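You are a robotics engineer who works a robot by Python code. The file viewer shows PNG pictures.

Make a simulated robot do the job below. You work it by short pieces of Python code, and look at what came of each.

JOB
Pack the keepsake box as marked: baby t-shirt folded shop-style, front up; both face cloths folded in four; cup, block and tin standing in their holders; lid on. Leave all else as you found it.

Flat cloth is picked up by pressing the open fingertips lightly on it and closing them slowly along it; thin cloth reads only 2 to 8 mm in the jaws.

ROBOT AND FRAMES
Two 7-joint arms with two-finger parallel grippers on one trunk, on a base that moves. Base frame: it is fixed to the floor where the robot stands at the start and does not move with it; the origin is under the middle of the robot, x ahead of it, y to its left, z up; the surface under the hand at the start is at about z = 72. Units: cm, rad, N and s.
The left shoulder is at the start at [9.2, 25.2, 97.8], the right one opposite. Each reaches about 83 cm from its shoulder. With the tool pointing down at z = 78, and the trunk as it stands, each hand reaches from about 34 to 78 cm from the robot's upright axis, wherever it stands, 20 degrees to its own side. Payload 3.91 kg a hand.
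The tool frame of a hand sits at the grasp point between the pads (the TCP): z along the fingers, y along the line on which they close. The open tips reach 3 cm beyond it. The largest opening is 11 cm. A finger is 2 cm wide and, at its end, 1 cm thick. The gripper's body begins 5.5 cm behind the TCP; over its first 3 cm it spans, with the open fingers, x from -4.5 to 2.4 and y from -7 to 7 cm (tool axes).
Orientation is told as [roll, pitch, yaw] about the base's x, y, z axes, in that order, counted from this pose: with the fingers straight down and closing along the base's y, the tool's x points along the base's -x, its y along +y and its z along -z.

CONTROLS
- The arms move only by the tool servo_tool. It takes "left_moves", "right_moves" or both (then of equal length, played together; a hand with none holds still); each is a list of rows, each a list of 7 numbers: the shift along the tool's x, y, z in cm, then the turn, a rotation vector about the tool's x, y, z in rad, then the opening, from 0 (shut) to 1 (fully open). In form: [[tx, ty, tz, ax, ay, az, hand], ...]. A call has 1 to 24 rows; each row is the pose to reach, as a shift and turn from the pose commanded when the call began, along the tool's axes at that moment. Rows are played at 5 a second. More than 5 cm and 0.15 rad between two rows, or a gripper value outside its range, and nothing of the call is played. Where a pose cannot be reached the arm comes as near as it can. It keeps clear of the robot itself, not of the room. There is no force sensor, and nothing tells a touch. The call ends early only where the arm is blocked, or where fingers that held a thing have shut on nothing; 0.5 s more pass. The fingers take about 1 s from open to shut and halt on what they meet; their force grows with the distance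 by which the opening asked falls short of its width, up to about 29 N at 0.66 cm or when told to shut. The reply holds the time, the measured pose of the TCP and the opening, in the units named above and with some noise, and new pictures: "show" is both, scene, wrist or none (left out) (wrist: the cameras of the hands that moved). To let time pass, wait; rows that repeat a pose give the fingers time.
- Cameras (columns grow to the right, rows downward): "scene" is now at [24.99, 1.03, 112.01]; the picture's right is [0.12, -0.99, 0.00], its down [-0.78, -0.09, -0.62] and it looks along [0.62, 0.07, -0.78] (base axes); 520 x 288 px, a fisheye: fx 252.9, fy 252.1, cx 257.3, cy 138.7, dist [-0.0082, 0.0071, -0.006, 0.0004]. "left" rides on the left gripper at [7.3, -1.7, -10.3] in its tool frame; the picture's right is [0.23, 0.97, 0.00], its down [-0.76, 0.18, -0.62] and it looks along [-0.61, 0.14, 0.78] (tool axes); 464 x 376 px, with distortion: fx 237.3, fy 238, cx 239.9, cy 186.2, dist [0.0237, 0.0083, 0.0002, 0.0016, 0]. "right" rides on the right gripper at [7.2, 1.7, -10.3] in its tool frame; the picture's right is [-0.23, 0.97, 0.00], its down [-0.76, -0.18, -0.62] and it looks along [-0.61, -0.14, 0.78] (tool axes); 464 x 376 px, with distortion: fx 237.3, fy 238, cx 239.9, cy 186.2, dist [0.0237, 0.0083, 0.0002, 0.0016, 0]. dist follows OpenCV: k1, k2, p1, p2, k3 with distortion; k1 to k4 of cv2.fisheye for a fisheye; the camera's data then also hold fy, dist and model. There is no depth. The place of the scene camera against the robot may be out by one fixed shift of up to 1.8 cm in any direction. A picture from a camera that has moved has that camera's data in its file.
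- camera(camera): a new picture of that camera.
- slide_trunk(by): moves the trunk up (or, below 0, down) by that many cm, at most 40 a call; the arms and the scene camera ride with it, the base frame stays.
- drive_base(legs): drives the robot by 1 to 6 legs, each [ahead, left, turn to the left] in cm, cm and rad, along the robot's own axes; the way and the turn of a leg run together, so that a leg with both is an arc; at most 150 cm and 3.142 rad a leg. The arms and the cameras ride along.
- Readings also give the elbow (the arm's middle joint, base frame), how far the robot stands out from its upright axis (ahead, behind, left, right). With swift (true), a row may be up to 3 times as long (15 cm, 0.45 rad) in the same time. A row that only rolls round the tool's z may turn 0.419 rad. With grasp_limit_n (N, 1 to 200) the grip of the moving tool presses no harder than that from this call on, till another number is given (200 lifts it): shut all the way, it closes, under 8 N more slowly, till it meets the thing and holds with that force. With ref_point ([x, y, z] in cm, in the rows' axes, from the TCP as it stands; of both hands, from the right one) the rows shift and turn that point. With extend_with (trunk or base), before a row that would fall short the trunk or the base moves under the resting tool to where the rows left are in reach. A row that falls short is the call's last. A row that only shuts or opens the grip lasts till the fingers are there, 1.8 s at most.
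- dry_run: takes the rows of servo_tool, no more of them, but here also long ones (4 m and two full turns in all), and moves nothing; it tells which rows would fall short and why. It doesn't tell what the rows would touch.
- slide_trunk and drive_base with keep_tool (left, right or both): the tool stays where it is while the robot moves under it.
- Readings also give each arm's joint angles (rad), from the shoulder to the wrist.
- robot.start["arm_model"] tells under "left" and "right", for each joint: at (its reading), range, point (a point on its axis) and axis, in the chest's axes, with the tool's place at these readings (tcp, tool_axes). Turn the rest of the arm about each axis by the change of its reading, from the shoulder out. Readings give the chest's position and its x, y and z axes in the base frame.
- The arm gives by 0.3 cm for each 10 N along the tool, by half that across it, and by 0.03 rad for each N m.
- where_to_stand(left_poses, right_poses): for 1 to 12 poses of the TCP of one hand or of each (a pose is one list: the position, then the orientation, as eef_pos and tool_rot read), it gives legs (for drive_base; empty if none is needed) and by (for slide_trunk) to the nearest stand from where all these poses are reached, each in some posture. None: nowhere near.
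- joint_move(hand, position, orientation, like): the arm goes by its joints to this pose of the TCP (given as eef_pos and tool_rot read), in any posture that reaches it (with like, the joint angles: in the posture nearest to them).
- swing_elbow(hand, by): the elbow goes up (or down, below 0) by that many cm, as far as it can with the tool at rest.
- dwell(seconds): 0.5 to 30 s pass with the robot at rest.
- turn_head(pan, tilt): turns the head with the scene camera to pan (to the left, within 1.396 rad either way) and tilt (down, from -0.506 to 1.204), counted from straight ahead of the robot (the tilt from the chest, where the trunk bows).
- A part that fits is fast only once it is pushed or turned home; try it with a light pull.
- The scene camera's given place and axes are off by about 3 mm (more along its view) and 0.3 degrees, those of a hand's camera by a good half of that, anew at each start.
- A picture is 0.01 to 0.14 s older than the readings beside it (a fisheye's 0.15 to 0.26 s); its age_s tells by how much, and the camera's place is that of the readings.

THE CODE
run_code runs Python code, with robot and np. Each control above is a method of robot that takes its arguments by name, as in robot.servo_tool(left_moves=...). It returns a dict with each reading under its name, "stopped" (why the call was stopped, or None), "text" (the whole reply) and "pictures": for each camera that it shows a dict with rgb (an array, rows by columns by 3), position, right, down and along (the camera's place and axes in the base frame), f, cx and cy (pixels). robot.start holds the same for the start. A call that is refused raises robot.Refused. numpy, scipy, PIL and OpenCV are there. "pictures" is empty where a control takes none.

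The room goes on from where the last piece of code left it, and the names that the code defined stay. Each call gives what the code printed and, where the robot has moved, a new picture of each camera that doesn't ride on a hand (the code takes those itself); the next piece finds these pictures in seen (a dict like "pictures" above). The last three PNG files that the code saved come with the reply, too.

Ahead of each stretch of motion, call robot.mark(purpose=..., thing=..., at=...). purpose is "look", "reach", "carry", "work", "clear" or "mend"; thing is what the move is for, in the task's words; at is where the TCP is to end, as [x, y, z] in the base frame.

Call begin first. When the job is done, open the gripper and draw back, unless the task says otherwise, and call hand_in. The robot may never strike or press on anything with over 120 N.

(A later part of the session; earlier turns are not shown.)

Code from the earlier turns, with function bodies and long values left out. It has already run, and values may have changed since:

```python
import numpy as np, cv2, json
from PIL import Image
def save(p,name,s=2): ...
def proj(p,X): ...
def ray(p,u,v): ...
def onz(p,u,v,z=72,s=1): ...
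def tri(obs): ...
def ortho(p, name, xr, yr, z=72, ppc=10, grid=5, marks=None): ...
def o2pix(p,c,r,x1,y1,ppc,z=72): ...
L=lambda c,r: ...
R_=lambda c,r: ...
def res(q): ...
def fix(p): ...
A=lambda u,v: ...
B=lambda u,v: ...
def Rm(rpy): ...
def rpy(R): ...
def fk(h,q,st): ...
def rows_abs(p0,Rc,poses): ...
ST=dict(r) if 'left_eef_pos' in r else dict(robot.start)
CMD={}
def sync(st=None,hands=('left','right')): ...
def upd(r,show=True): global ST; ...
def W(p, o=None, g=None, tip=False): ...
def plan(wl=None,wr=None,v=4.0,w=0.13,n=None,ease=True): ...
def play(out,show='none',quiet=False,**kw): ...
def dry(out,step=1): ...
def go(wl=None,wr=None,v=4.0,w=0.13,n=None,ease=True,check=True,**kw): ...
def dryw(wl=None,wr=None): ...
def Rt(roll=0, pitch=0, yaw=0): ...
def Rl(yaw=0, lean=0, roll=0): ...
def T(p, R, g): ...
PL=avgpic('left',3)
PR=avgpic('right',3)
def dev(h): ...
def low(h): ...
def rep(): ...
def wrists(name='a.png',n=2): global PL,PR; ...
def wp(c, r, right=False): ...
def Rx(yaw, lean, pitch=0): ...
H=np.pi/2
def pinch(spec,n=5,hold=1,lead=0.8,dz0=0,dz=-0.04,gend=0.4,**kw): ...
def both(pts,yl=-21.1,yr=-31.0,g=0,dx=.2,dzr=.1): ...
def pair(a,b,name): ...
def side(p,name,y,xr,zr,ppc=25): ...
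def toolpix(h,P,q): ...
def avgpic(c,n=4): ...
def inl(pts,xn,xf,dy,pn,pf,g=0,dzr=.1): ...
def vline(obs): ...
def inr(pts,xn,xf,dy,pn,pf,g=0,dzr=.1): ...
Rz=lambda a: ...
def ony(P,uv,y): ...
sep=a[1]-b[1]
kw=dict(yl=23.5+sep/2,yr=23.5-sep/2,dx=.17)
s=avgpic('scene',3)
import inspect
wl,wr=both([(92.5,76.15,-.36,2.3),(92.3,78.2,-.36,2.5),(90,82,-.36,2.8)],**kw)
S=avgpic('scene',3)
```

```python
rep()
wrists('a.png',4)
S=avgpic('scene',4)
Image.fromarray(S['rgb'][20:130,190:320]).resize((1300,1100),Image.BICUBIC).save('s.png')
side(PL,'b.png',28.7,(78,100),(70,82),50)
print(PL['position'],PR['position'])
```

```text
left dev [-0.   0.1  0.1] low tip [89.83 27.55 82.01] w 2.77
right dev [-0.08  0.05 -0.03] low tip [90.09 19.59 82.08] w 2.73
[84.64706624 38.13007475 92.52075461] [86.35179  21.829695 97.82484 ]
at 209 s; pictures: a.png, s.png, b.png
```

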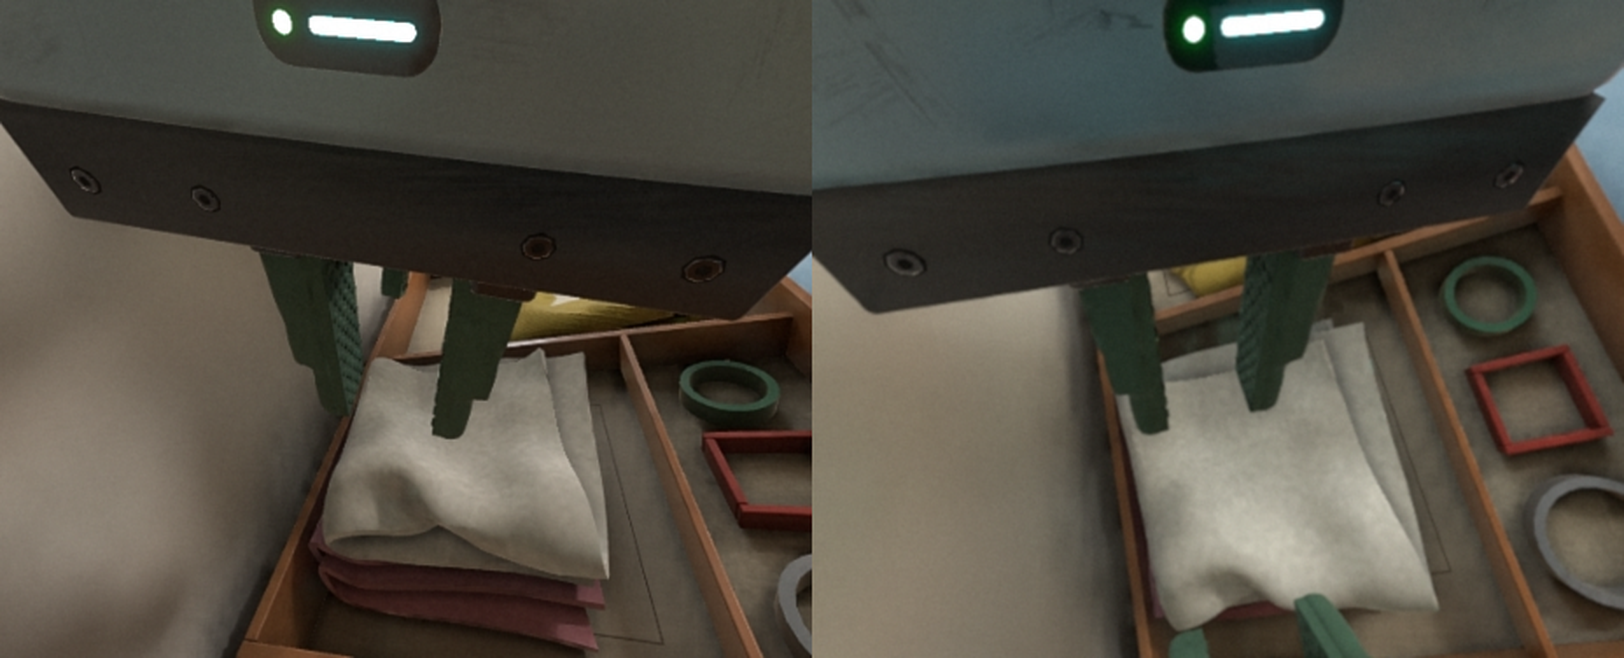

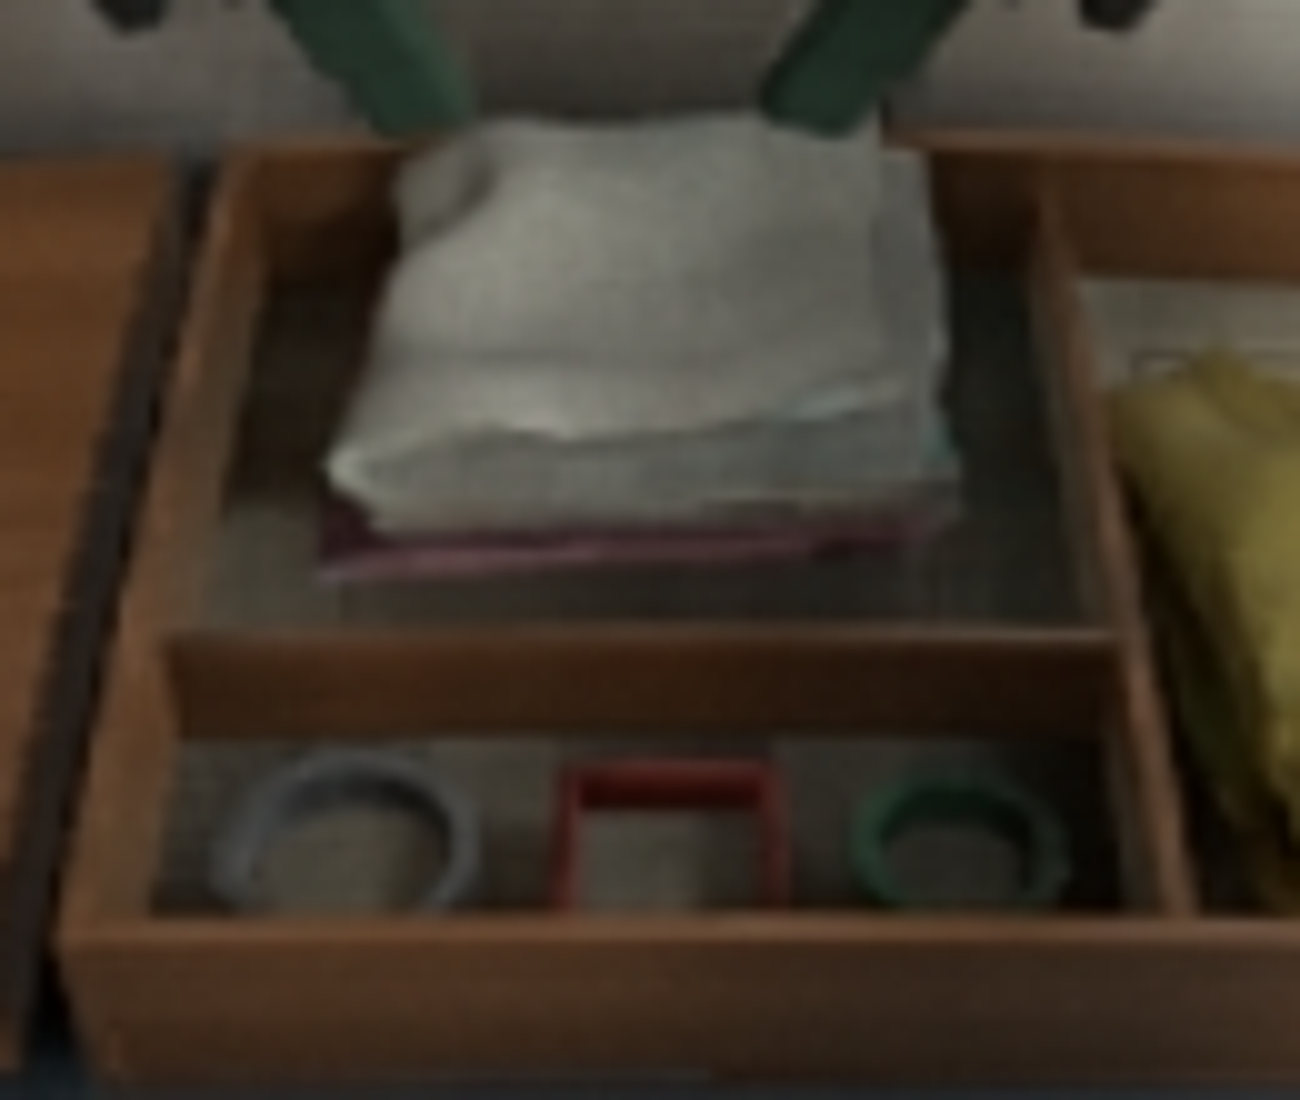

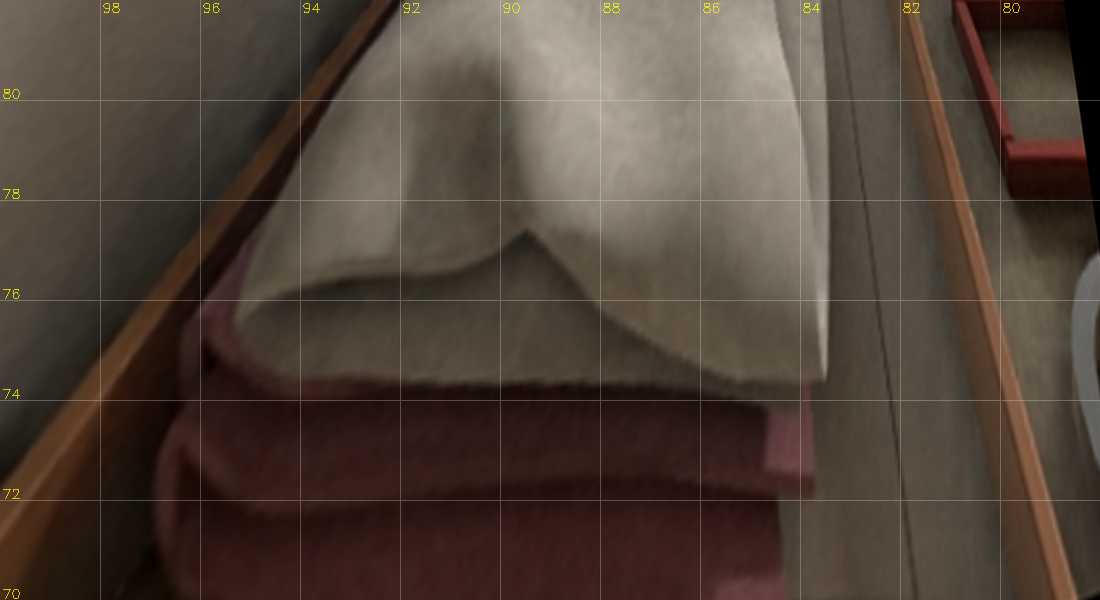

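```python
def LW(c,r): return (PL,*wp(c,r,False),1)
def RW(c,r): return (PR,*wp(c,r,True),1)
def SC(c,r): return (S,190+(c+.5)/10-.5,20+(r+.5)/10-.5,1)
print('far right top',tri([LW(378,358),SC(876,110)]))
print('near right top',tri([LW(541,349),RW(1316,340)]))
print('near left',tri([LW(607,577),RW(1437,608),SC(328,468)]))
print('pucker',tri([LW(440,527),RW(1255,592)]))
print('far left',tri([LW(328,540),RW(1172,624)]))
Image.fromarray(np.hstack([PL['rgb'][::-1,::-1][180:376,150:380],PR['rgb'][::-1,::-1][170:366,150:380]])).resize((1840,784),Image.BICUBIC).save('b.png')
```

```text
far right top (array([94.94, 17.56, 78.12]), [0.25, 0.25])
near right top (array([85.1 , 17.38, 77.1 ]), [0.27, 0.27])
near left (array([83.87, 29.39, 76.36]), [0.33, 0.13, 0.23])
pucker (array([90.64, 27.81, 75.89]), [0.76, 0.76])
far left (array([95.5 , 28.61, 75.77]), [0.32, 0.32])
at 209 s; pictures: b.png
```

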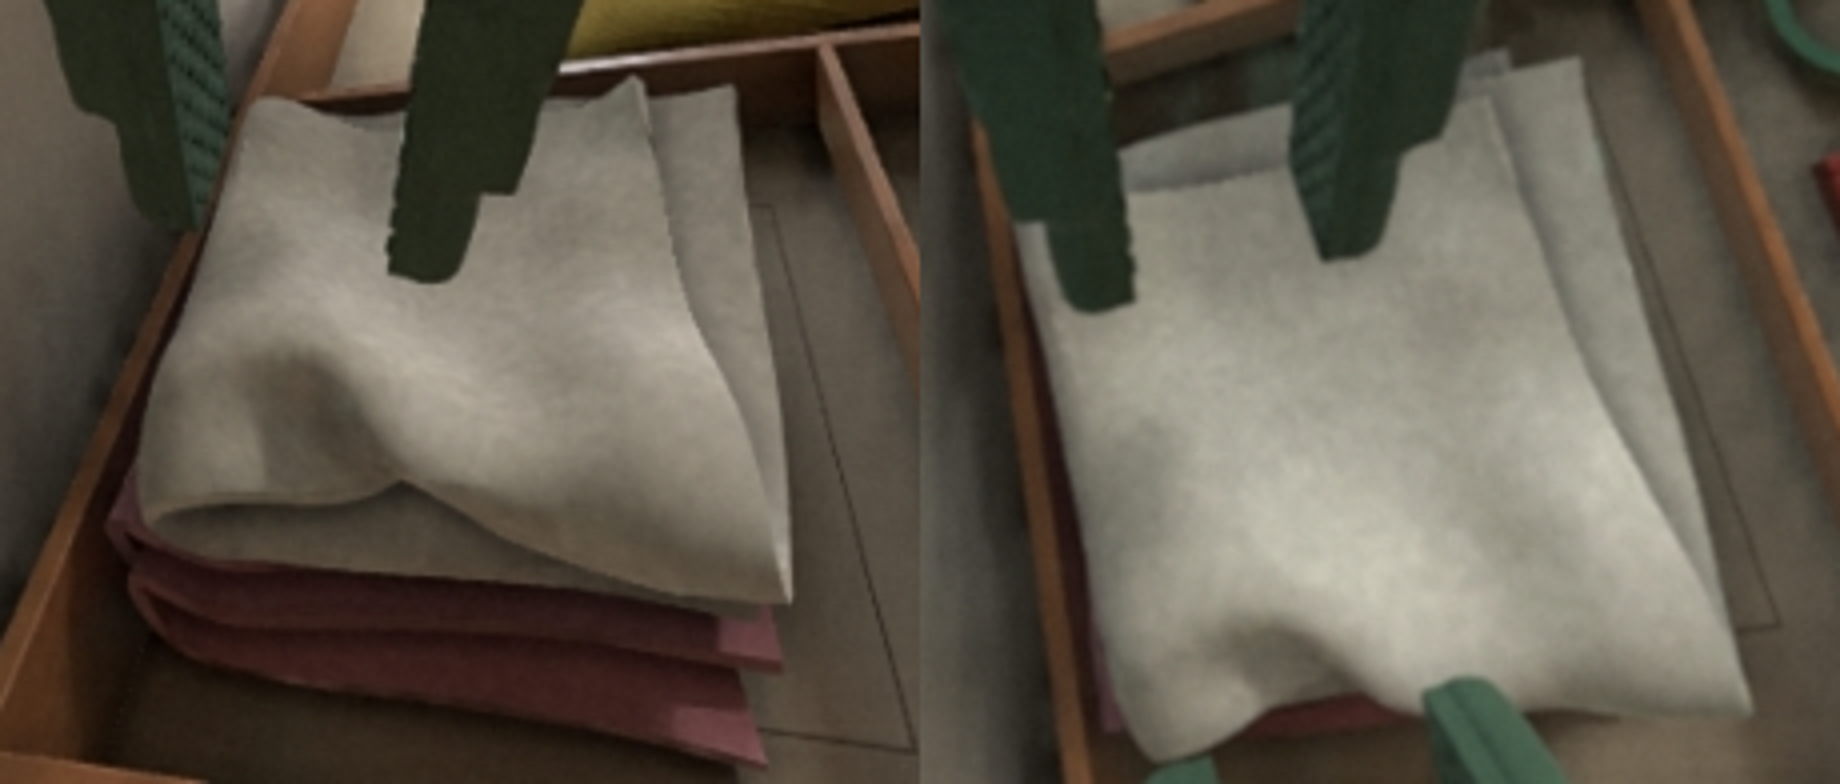

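```python
kw2=dict(yl=27.3,yr=19.2,dx=.17)
wl,wr=both([(92.2,79.3,-.2,2.5),(92.6,77.5,-.15,2.5),(92.6,75.4,-.15,2.5)],**kw2)
print(dry(plan(wl,wr,v=[2,1.2,.7])))
```

```text
8 rows: every row is in reach
True
at 209 s; pictures: scene
```

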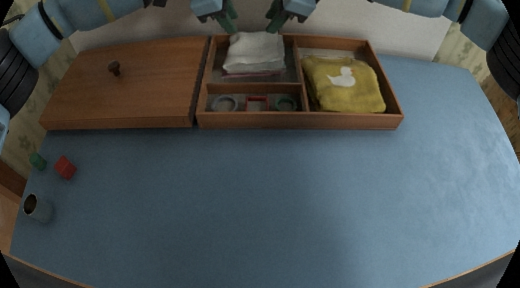

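```python
robot.mark(purpose="work",thing="grey face cloth",at=[92.2,28,78.8])
wl,wr=both([(92.5,79.0,-.32,1.6),(92.9,77.3,-.3,1.4),(92.9,75.2,-.3,1.4)],**kw2)
go(wl,wr,v=[2,1.2,.7],quiet=True)
rep()
wrists('b.png',2)
robot.mark(purpose="clear",thing="grey face cloth",at=[89,28,85.5])
wl,wr=both([(92.7,78.6,-.3,1.4),(89.5,82.5,-.34,1.4)],**kw2)
go(wl,wr,v=[1.5,2.5])
wrists('a.png',3)
S=avgpic('scene',4)
Image.fromarray(S['rgb'][20:130,190:320]).resize((1300,1100),Image.BICUBIC).save('s.png')
```

```text
8 rows: every row is in reach
left dev [-0.05  0.06  0.17] low tip [92.68 27.35 75.29] w 1.25
right dev [-0.02  0.09  0.16] low tip [93.06 19.29 75.46] w 1.4
6 rows: every row is in reach
t 212.6 stopped None
  left [88.28, 28.21, 85.94] [0.356, -0.265, -1.665] w 1.25 q [2.231, 0.321, -1.421, 1.225, 1.445, -1.288, -0.707] el [61.02, 55.51, 98.7]
  right [88.65, 18.25, 86.07] [0.362, 0.338, -1.445] w 1.44 q [2.361, 0.314, -1.667, 1.19, -1.435, 1.087, -0.763] el [60.61, -10.0, 102.2]
  ["left joints allow a turn about the tool's z of: [2.269, -3.665]", "right joints allow a turn about the tool's z of: [3.84, -2.094]", 'robot x, y, heading: [18.95, 22.74, 0.002]', 'chest position: [26.81, 22.72, 98.99]']
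at 213 s; pictures: scene, b.png, a.png, s.png
```

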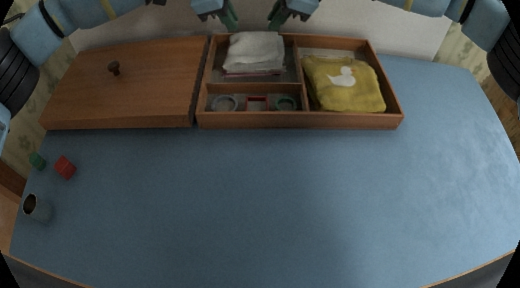

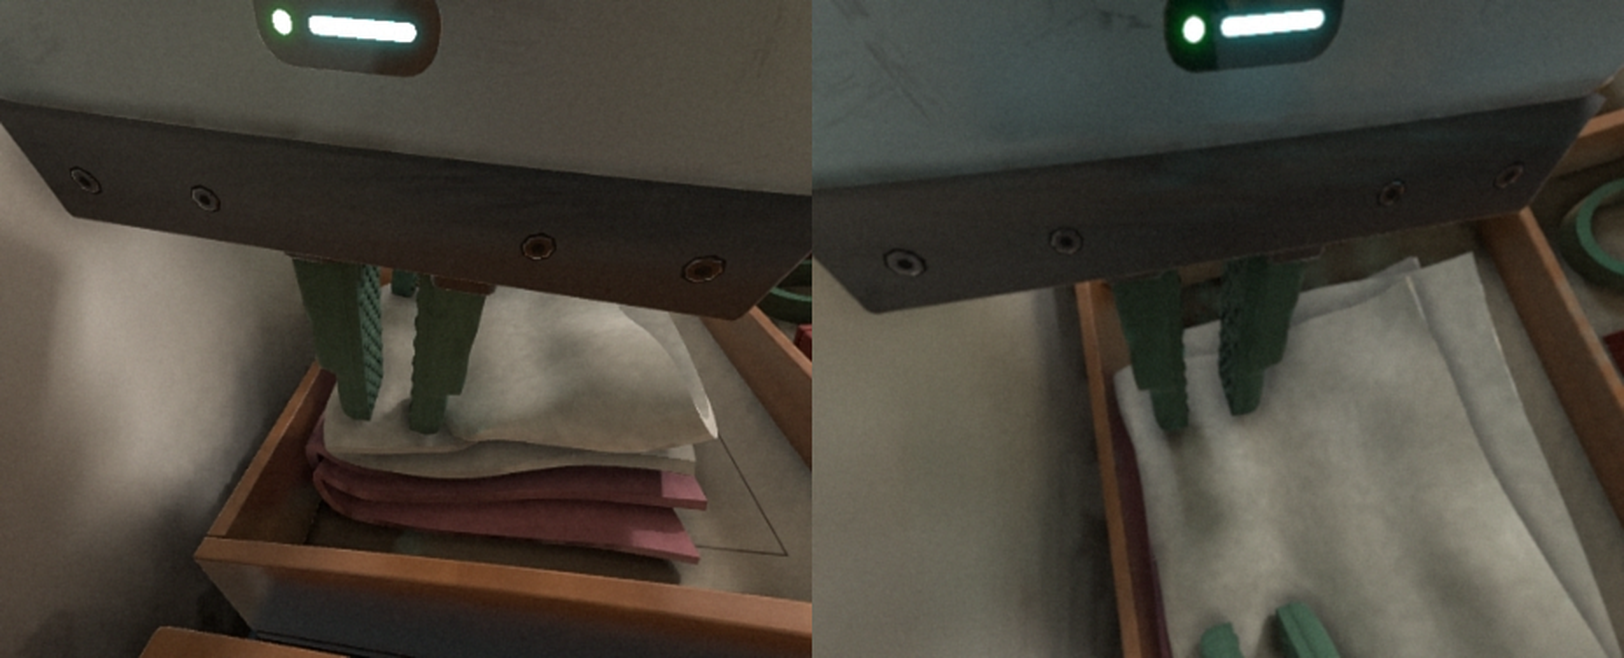

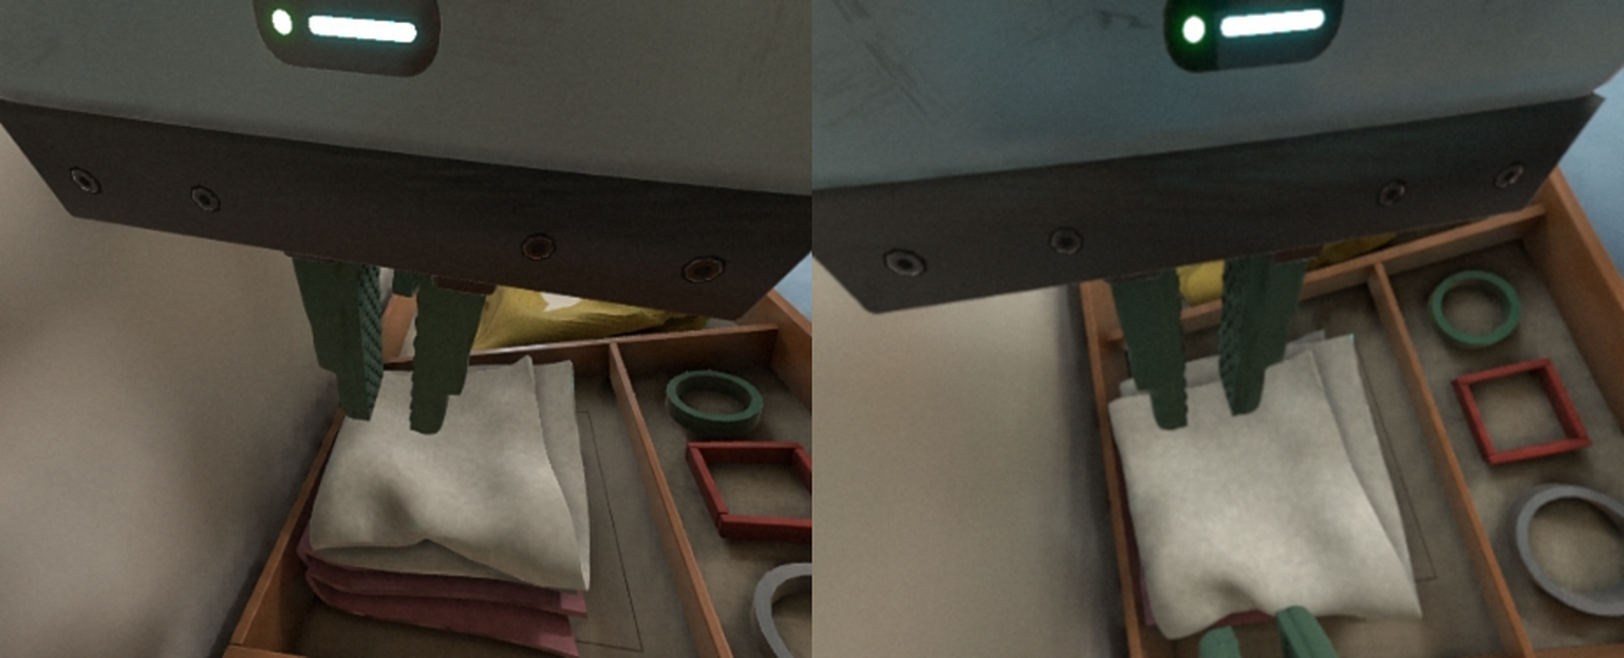

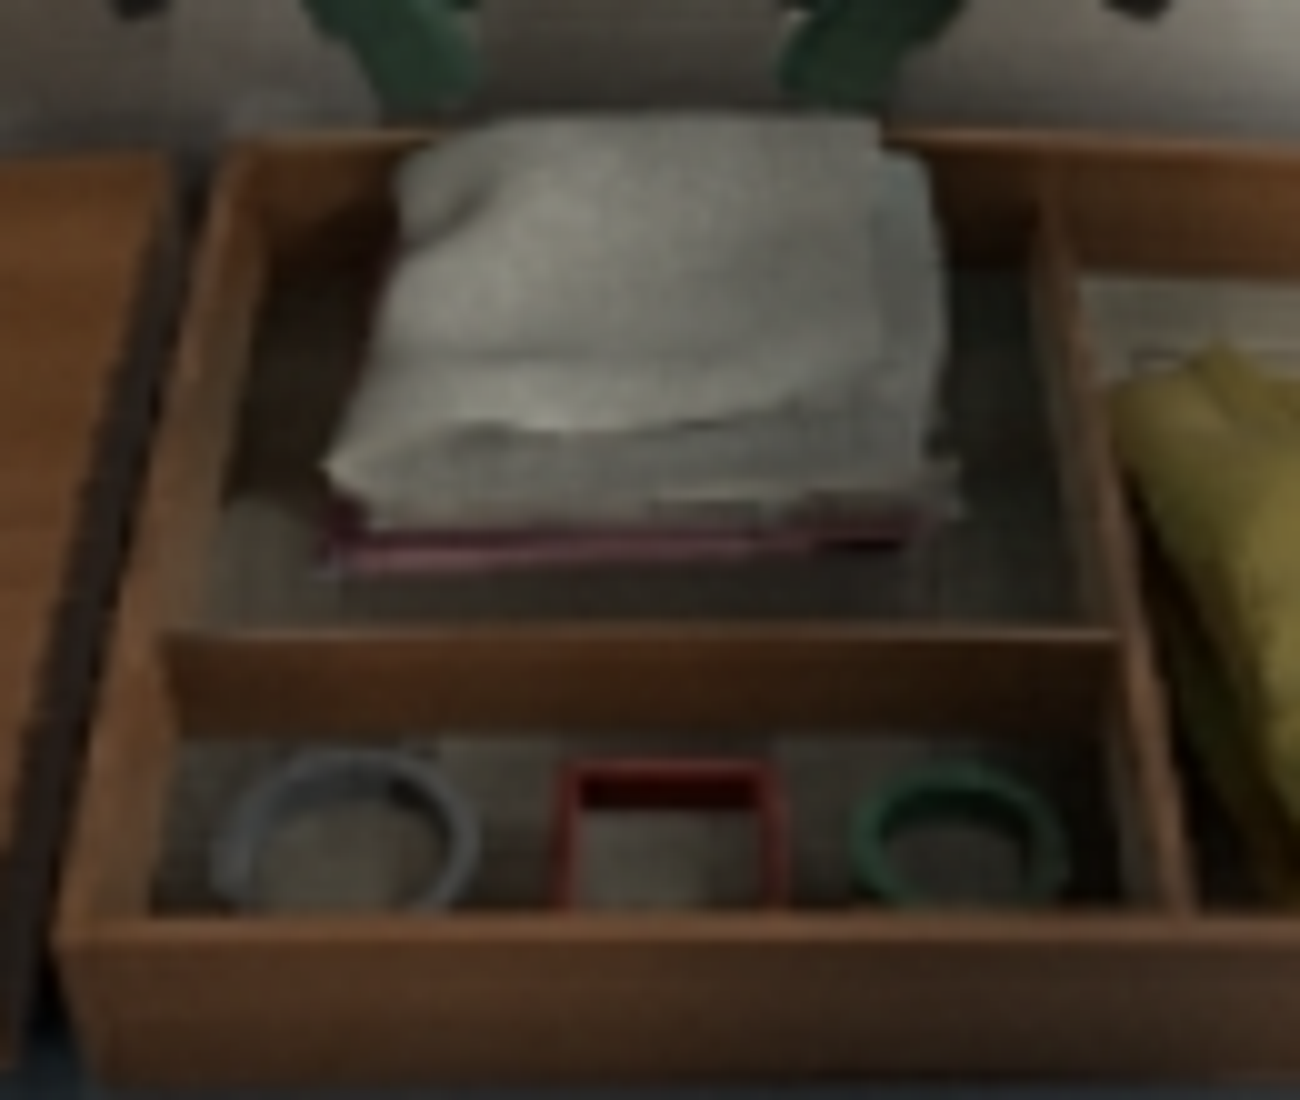

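```python
S=avgpic('scene',6)
Image.fromarray(S['rgb'][140:240,5:105]).resize((1000,1000),Image.BICUBIC).save('s.png')
ortho(S,'b.png',(44,70),(54,78),72,35,2)
RV=Rx(-H,0,0)
dryw([W([72,46,90],Rx(-H,-.1,-.15),4),W([51.5,64.2,84],RV,6.5),W([51.5,64.2,78.5],RV,6.5),W([51.5,64.2,86],RV,6.5),W([75.7,29.2,86],RV,6.5),W([75.7,29.2,79],RV,6.5),W([75.7,17.6,77.5],RV,6.5)],None)
dryw(None,[W([74,2,90],Rl(-.9,0),3),W([58,-16,87],Rl(.4,-.45),3)])
```

```text
every row is in reach
every row is in reach
at 213 s; pictures: scene, s.png, b.png
```

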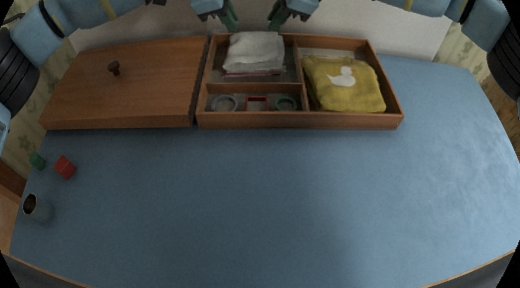

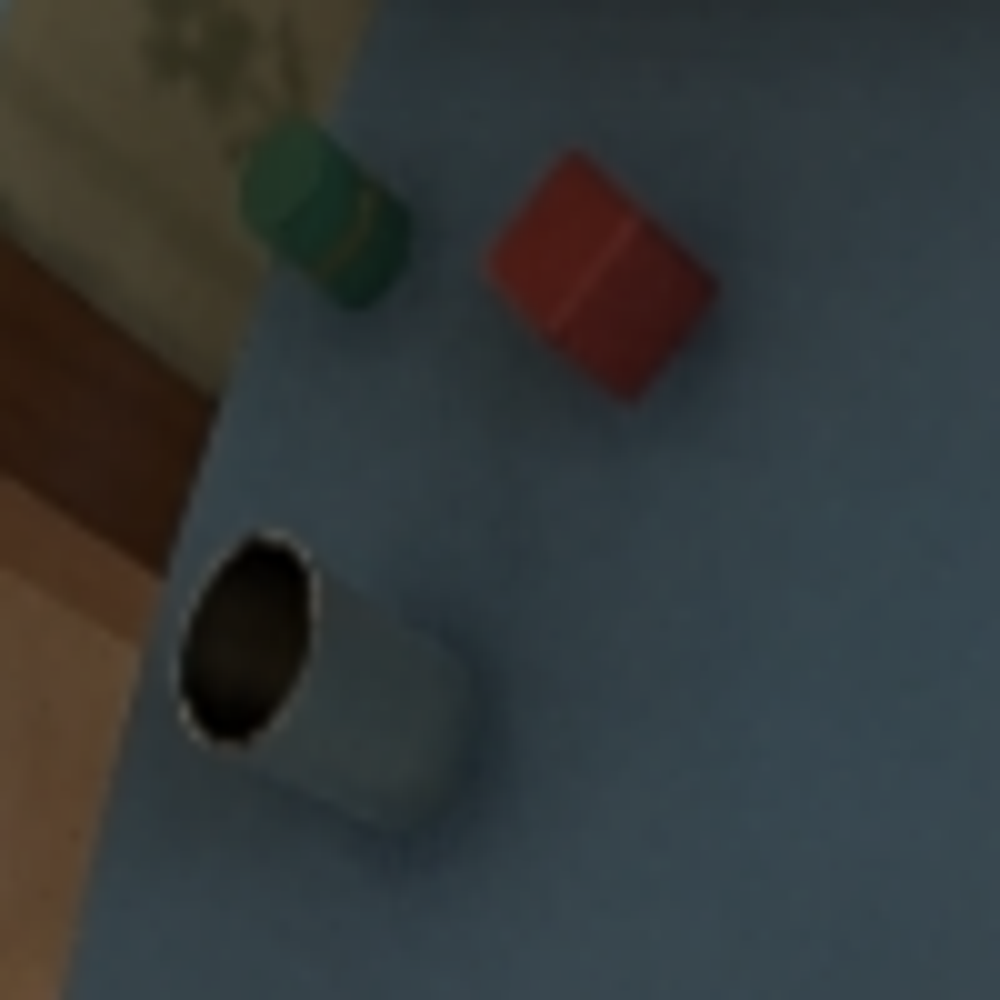

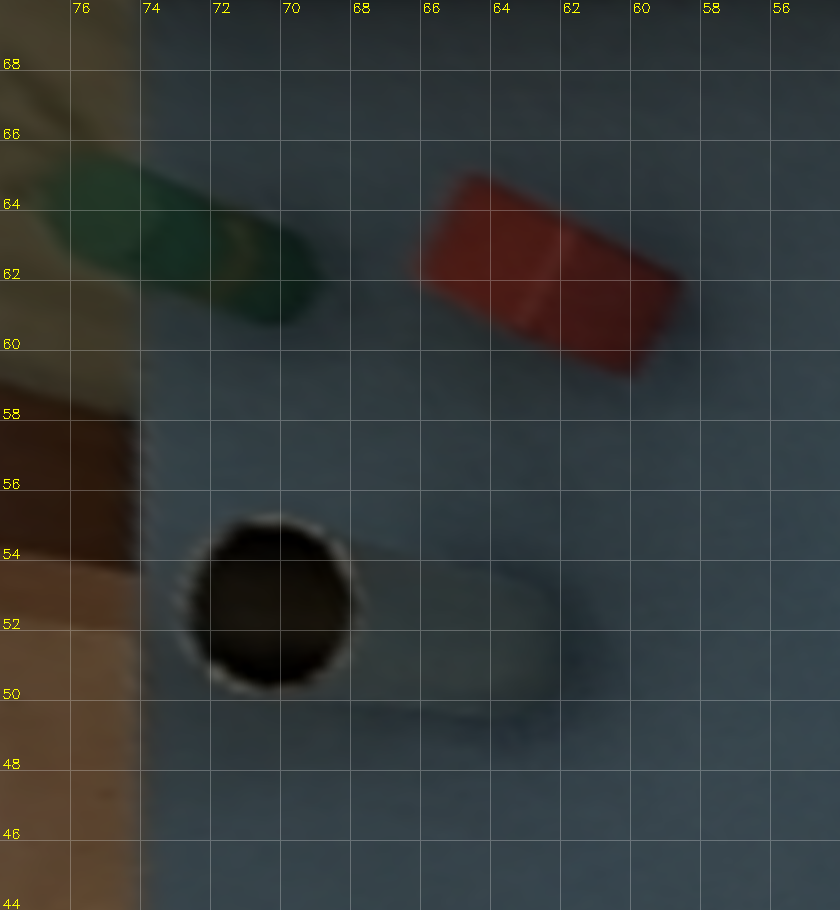

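```python
robot.mark(purpose="reach",thing="cup",at=[51.6,64,78.5])
wl=[W([72,45,90],Rx(-H,-.12,-.15),4),W([51.6,64.0,84.5],RV,6.6)]
wr=[W([74,3,91],Rl(-.65,-.05),2),W([58,-16,87],Rl(.4,-.45),2)]
go(wl,wr,v=4.5)
rep()
PL=avgpic('left',5); PC1=PL
Image.fromarray(PL['rgb'][::-1,::-1]).resize((1392,1128),Image.BICUBIC).save('a.png')
ortho(PL,'b.png',(44,70),(54,78),72,35,2)
```

```text
18 rows: every row is in reach
t 216.7 stopped None
  left [51.55, 64.1, 84.55] [0.002, -0.002, -1.567] w 6.47 q [2.206, 1.724, -1.335, 2.403, 1.74, -1.719, -0.873] el [26.3, 81.2, 98.5]
  right [57.96, -15.95, 87.02] [-0.003, -0.455, 0.405] w 2.03 q [2.548, 1.756, -1.616, 2.423, -1.524, 1.365, -2.861] el [25.29, -35.79, 96.62]
  ["left joints allow a turn about the tool's z of: [2.094, -3.84]", "right joints allow a turn about the tool's z of: [5.76, 0.0]", 'robot x, y, heading: [18.95, 22.74, 0.002]', 'chest position: [26.83, 22.7, 98.95]']
left dev [-0.05  0.1   0.05] low tip [51.56 64.09 81.54] w 6.47
right dev [-0.04  0.05  0.02] low tip [ 59.18 -15.44  83.88] w 2.03
at 217 s; pictures: scene, a.png, b.png
```

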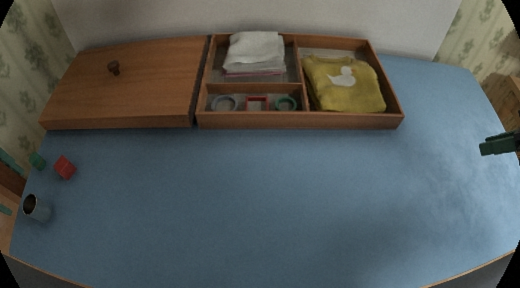

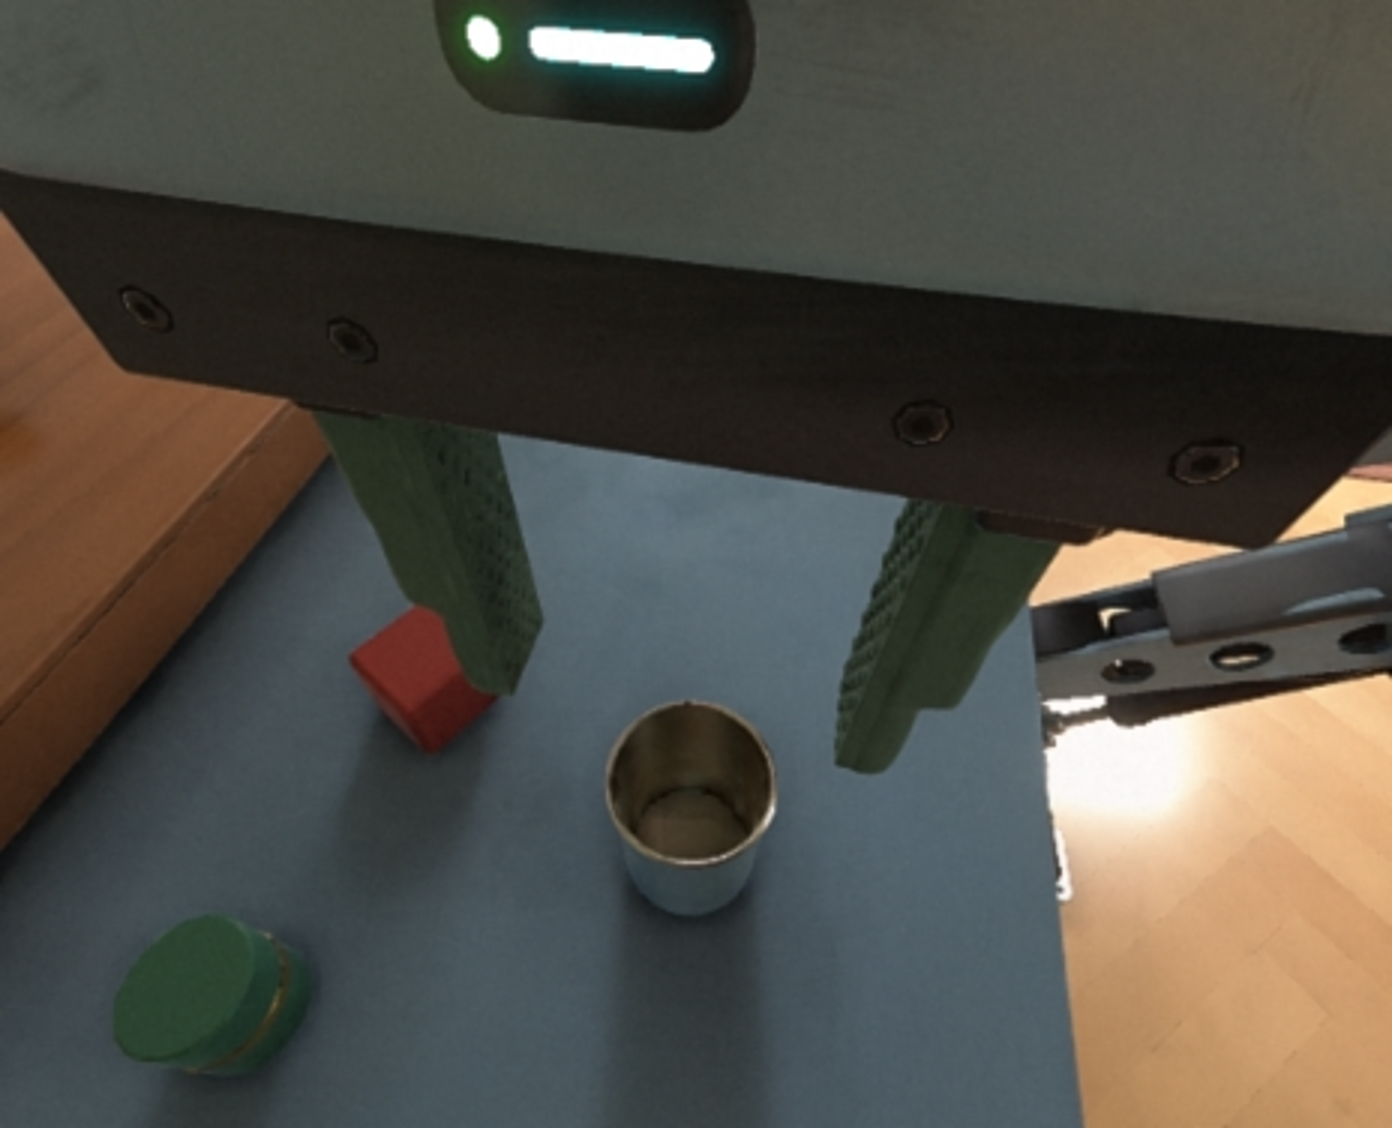

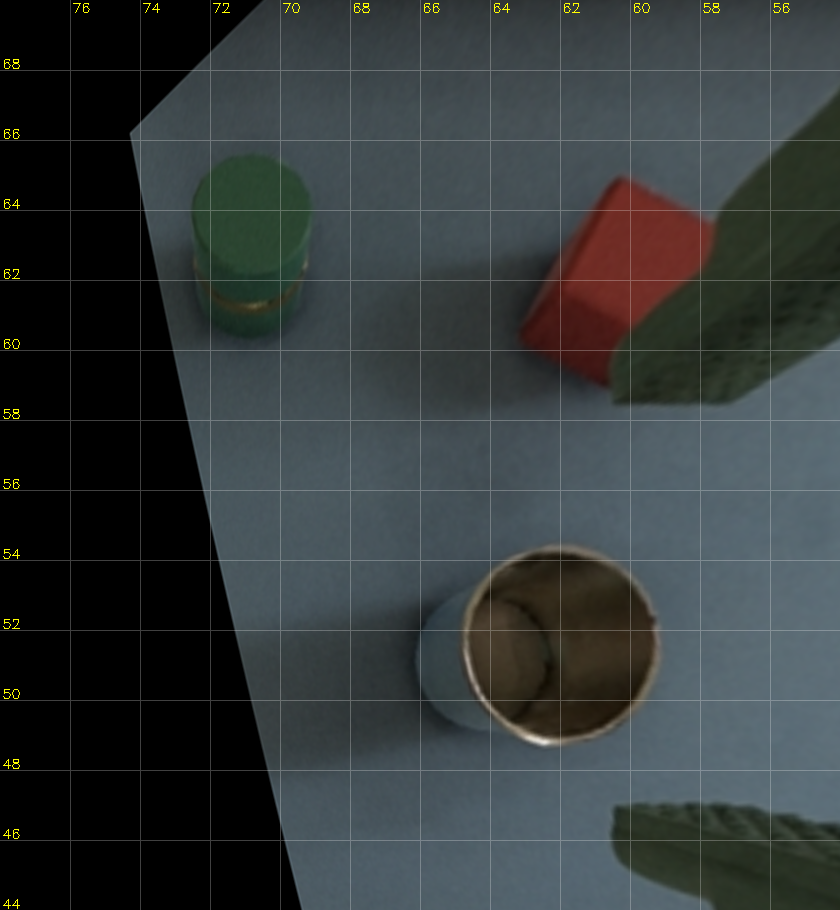

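```python
print(PL['position'])
def circ(c,r,z,n=72):
    a=np.linspace(0,2*np.pi,n); return np.stack([c[0]+r*np.cos(a),c[1]+r*np.sin(a),np.full(n,z)],-1)
def sq(c,s,ang,z):
    a=ang+np.pi/4+np.arange(5)*np.pi/2; return np.stack([c[0]+s/2**.5*np.cos(a),c[1]+s/2**.5*np.sin(a),np.full(5,z)],-1)
def overlay(p,curves,centre,half=40,s=12,flip=True,gain=1.0,name=None):
    u,v=proj(p,np.array(centre,float)); u0=int(np.clip(u-half,0,p['rgb'].shape[1]-2*half)); v0=int(np.clip(v-half,0,p['rgb'].shape[0]-2*half))
    im=p['rgb'][v0:v0+2*half,u0:u0+2*half]
    im=np.clip(255*(im/255.)**(1/gain),0,255).astype(np.uint8)
    im=cv2.resize(np.ascontiguousarray(im),None,fx=s,fy=s,interpolation=cv2.INTER_CUBIC)
    for k,c in enumerate(curves):
        uv=proj(p,c); q=((uv-[u0,v0])+.5)*s-.5
        cv2.polylines(im,[np.round(q*8).astype(np.int32)],False,[(255,255,0),(0,255,255),(255,0,255),(0,255,0)][k%4],1,cv2.LINE_AA,3)
    if flip: im=im[::-1,::-1]
    if name: Image.fromarray(im).save(name)
    return im
a=overlay(PL,[circ((51.12,64.17),2.2,77.1),circ((51.12,64.17),1.97,71.8)],(51.1,64.2,75),45,9,gain=1.3)
b=overlay(PL,[circ((61.95,70.9),1.48,75.1),circ((61.95,70.9),1.42,71.8)],(62,70.8,73.5),45,9,gain=1.3)
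Image.fromarray(np.hstack([a,b])).save('a.png')
overlay(PL,[sq((61.1,61.0),3.0,-.47,74.8),sq((61.1,61.0),3.0,-.47,71.8)],(61,61,73.5),35,12,gain=1.3,name='b.png');
```

```text
[50.06999816 71.29076006 94.8304    ]
at 217 s; pictures: a.png, b.png
```

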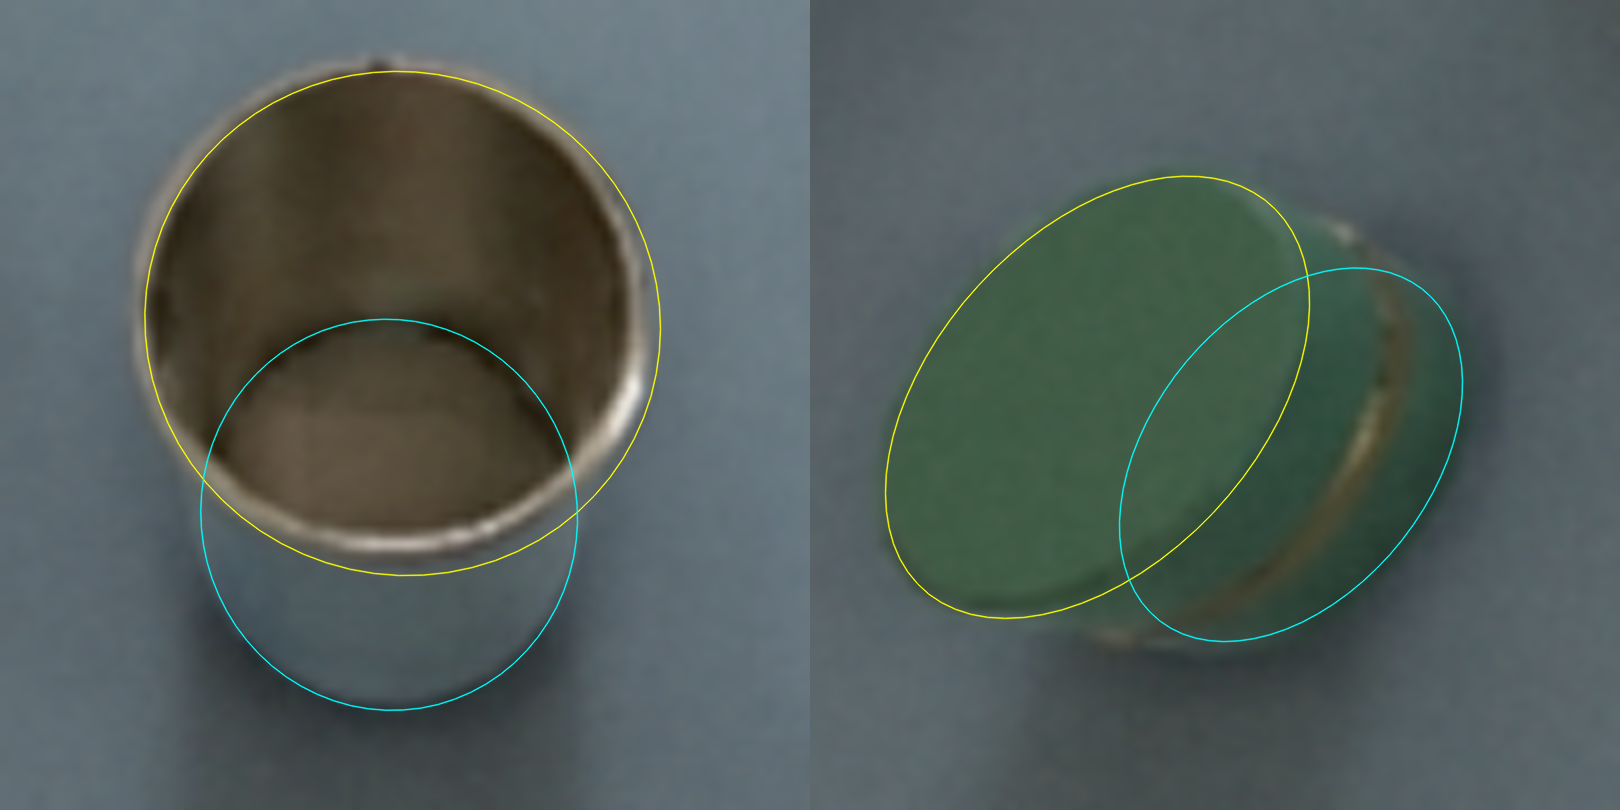

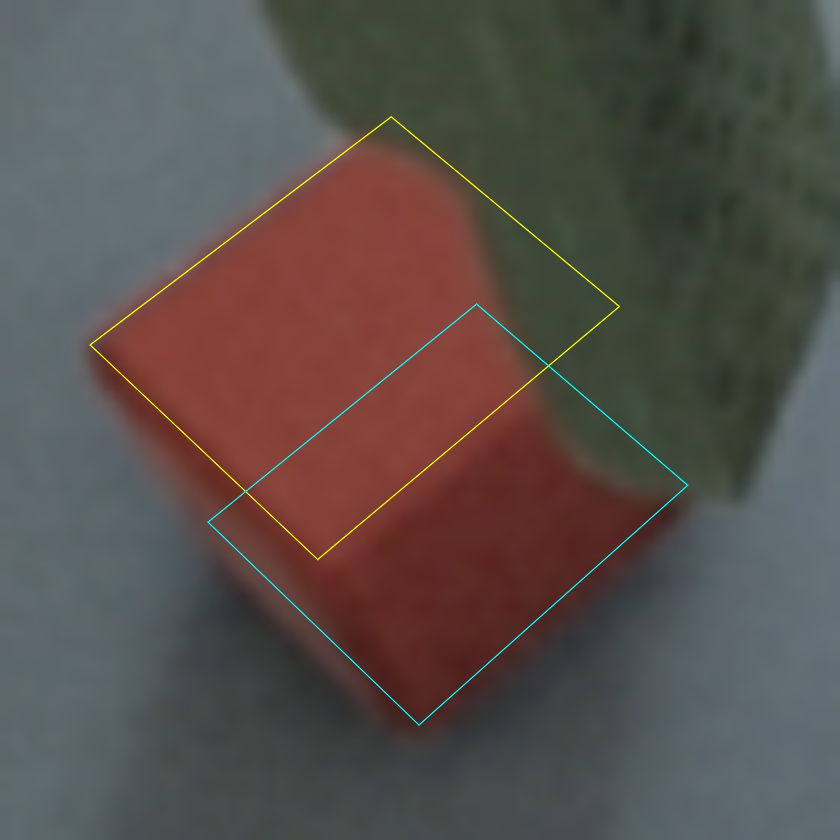

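```python
robot.mark(purpose="reach",thing="cup",at=[51.2,64.1,78.5])
go([W([51.25,64.06,81.2],RV,6.2),W([51.25,64.06,78.45],RV,5.8)],None,v=[2,1.5],quiet=True)
def grip(h,g,f=None):
    p,R,_=CMD[h]; k={} if f is None else dict(grasp_limit_n=f)
    r=robot.servo_tool(show='none',**{h+'_moves':[[0,0,0,0,0,0,g/11.]]},**k); CMD[h]=(p,R,g/11.); upd(r,show=False); print('grip',ST[h+'_gripper_width'],r['stopped'])
grip('left',0,12)
rep()
PL=avgpic('left',5); PC2=PL
Image.fromarray(PL['rgb'][::-1,::-1]).resize((1392,1128),Image.BICUBIC).save('a.png')
p=np.array(ST['left_eef_pos'])
overlay(PL,[circ((51.2,64.15),2.15,77.35),circ((51.2,64.15),1.92,71.8)],(51.1,64.2,75),60,8,gain=1.3,name='b.png');
```

```text
5 rows: every row is in reach
grip 4.25 None
left dev [-0.04  0.07  0.05] low tip [51.21 64.12 75.5 ] w 4.25
right dev [-0.02  0.08  0.03] low tip [ 59.19 -15.41  83.89] w 2.03
at 219 s; pictures: scene, a.png, b.png
```

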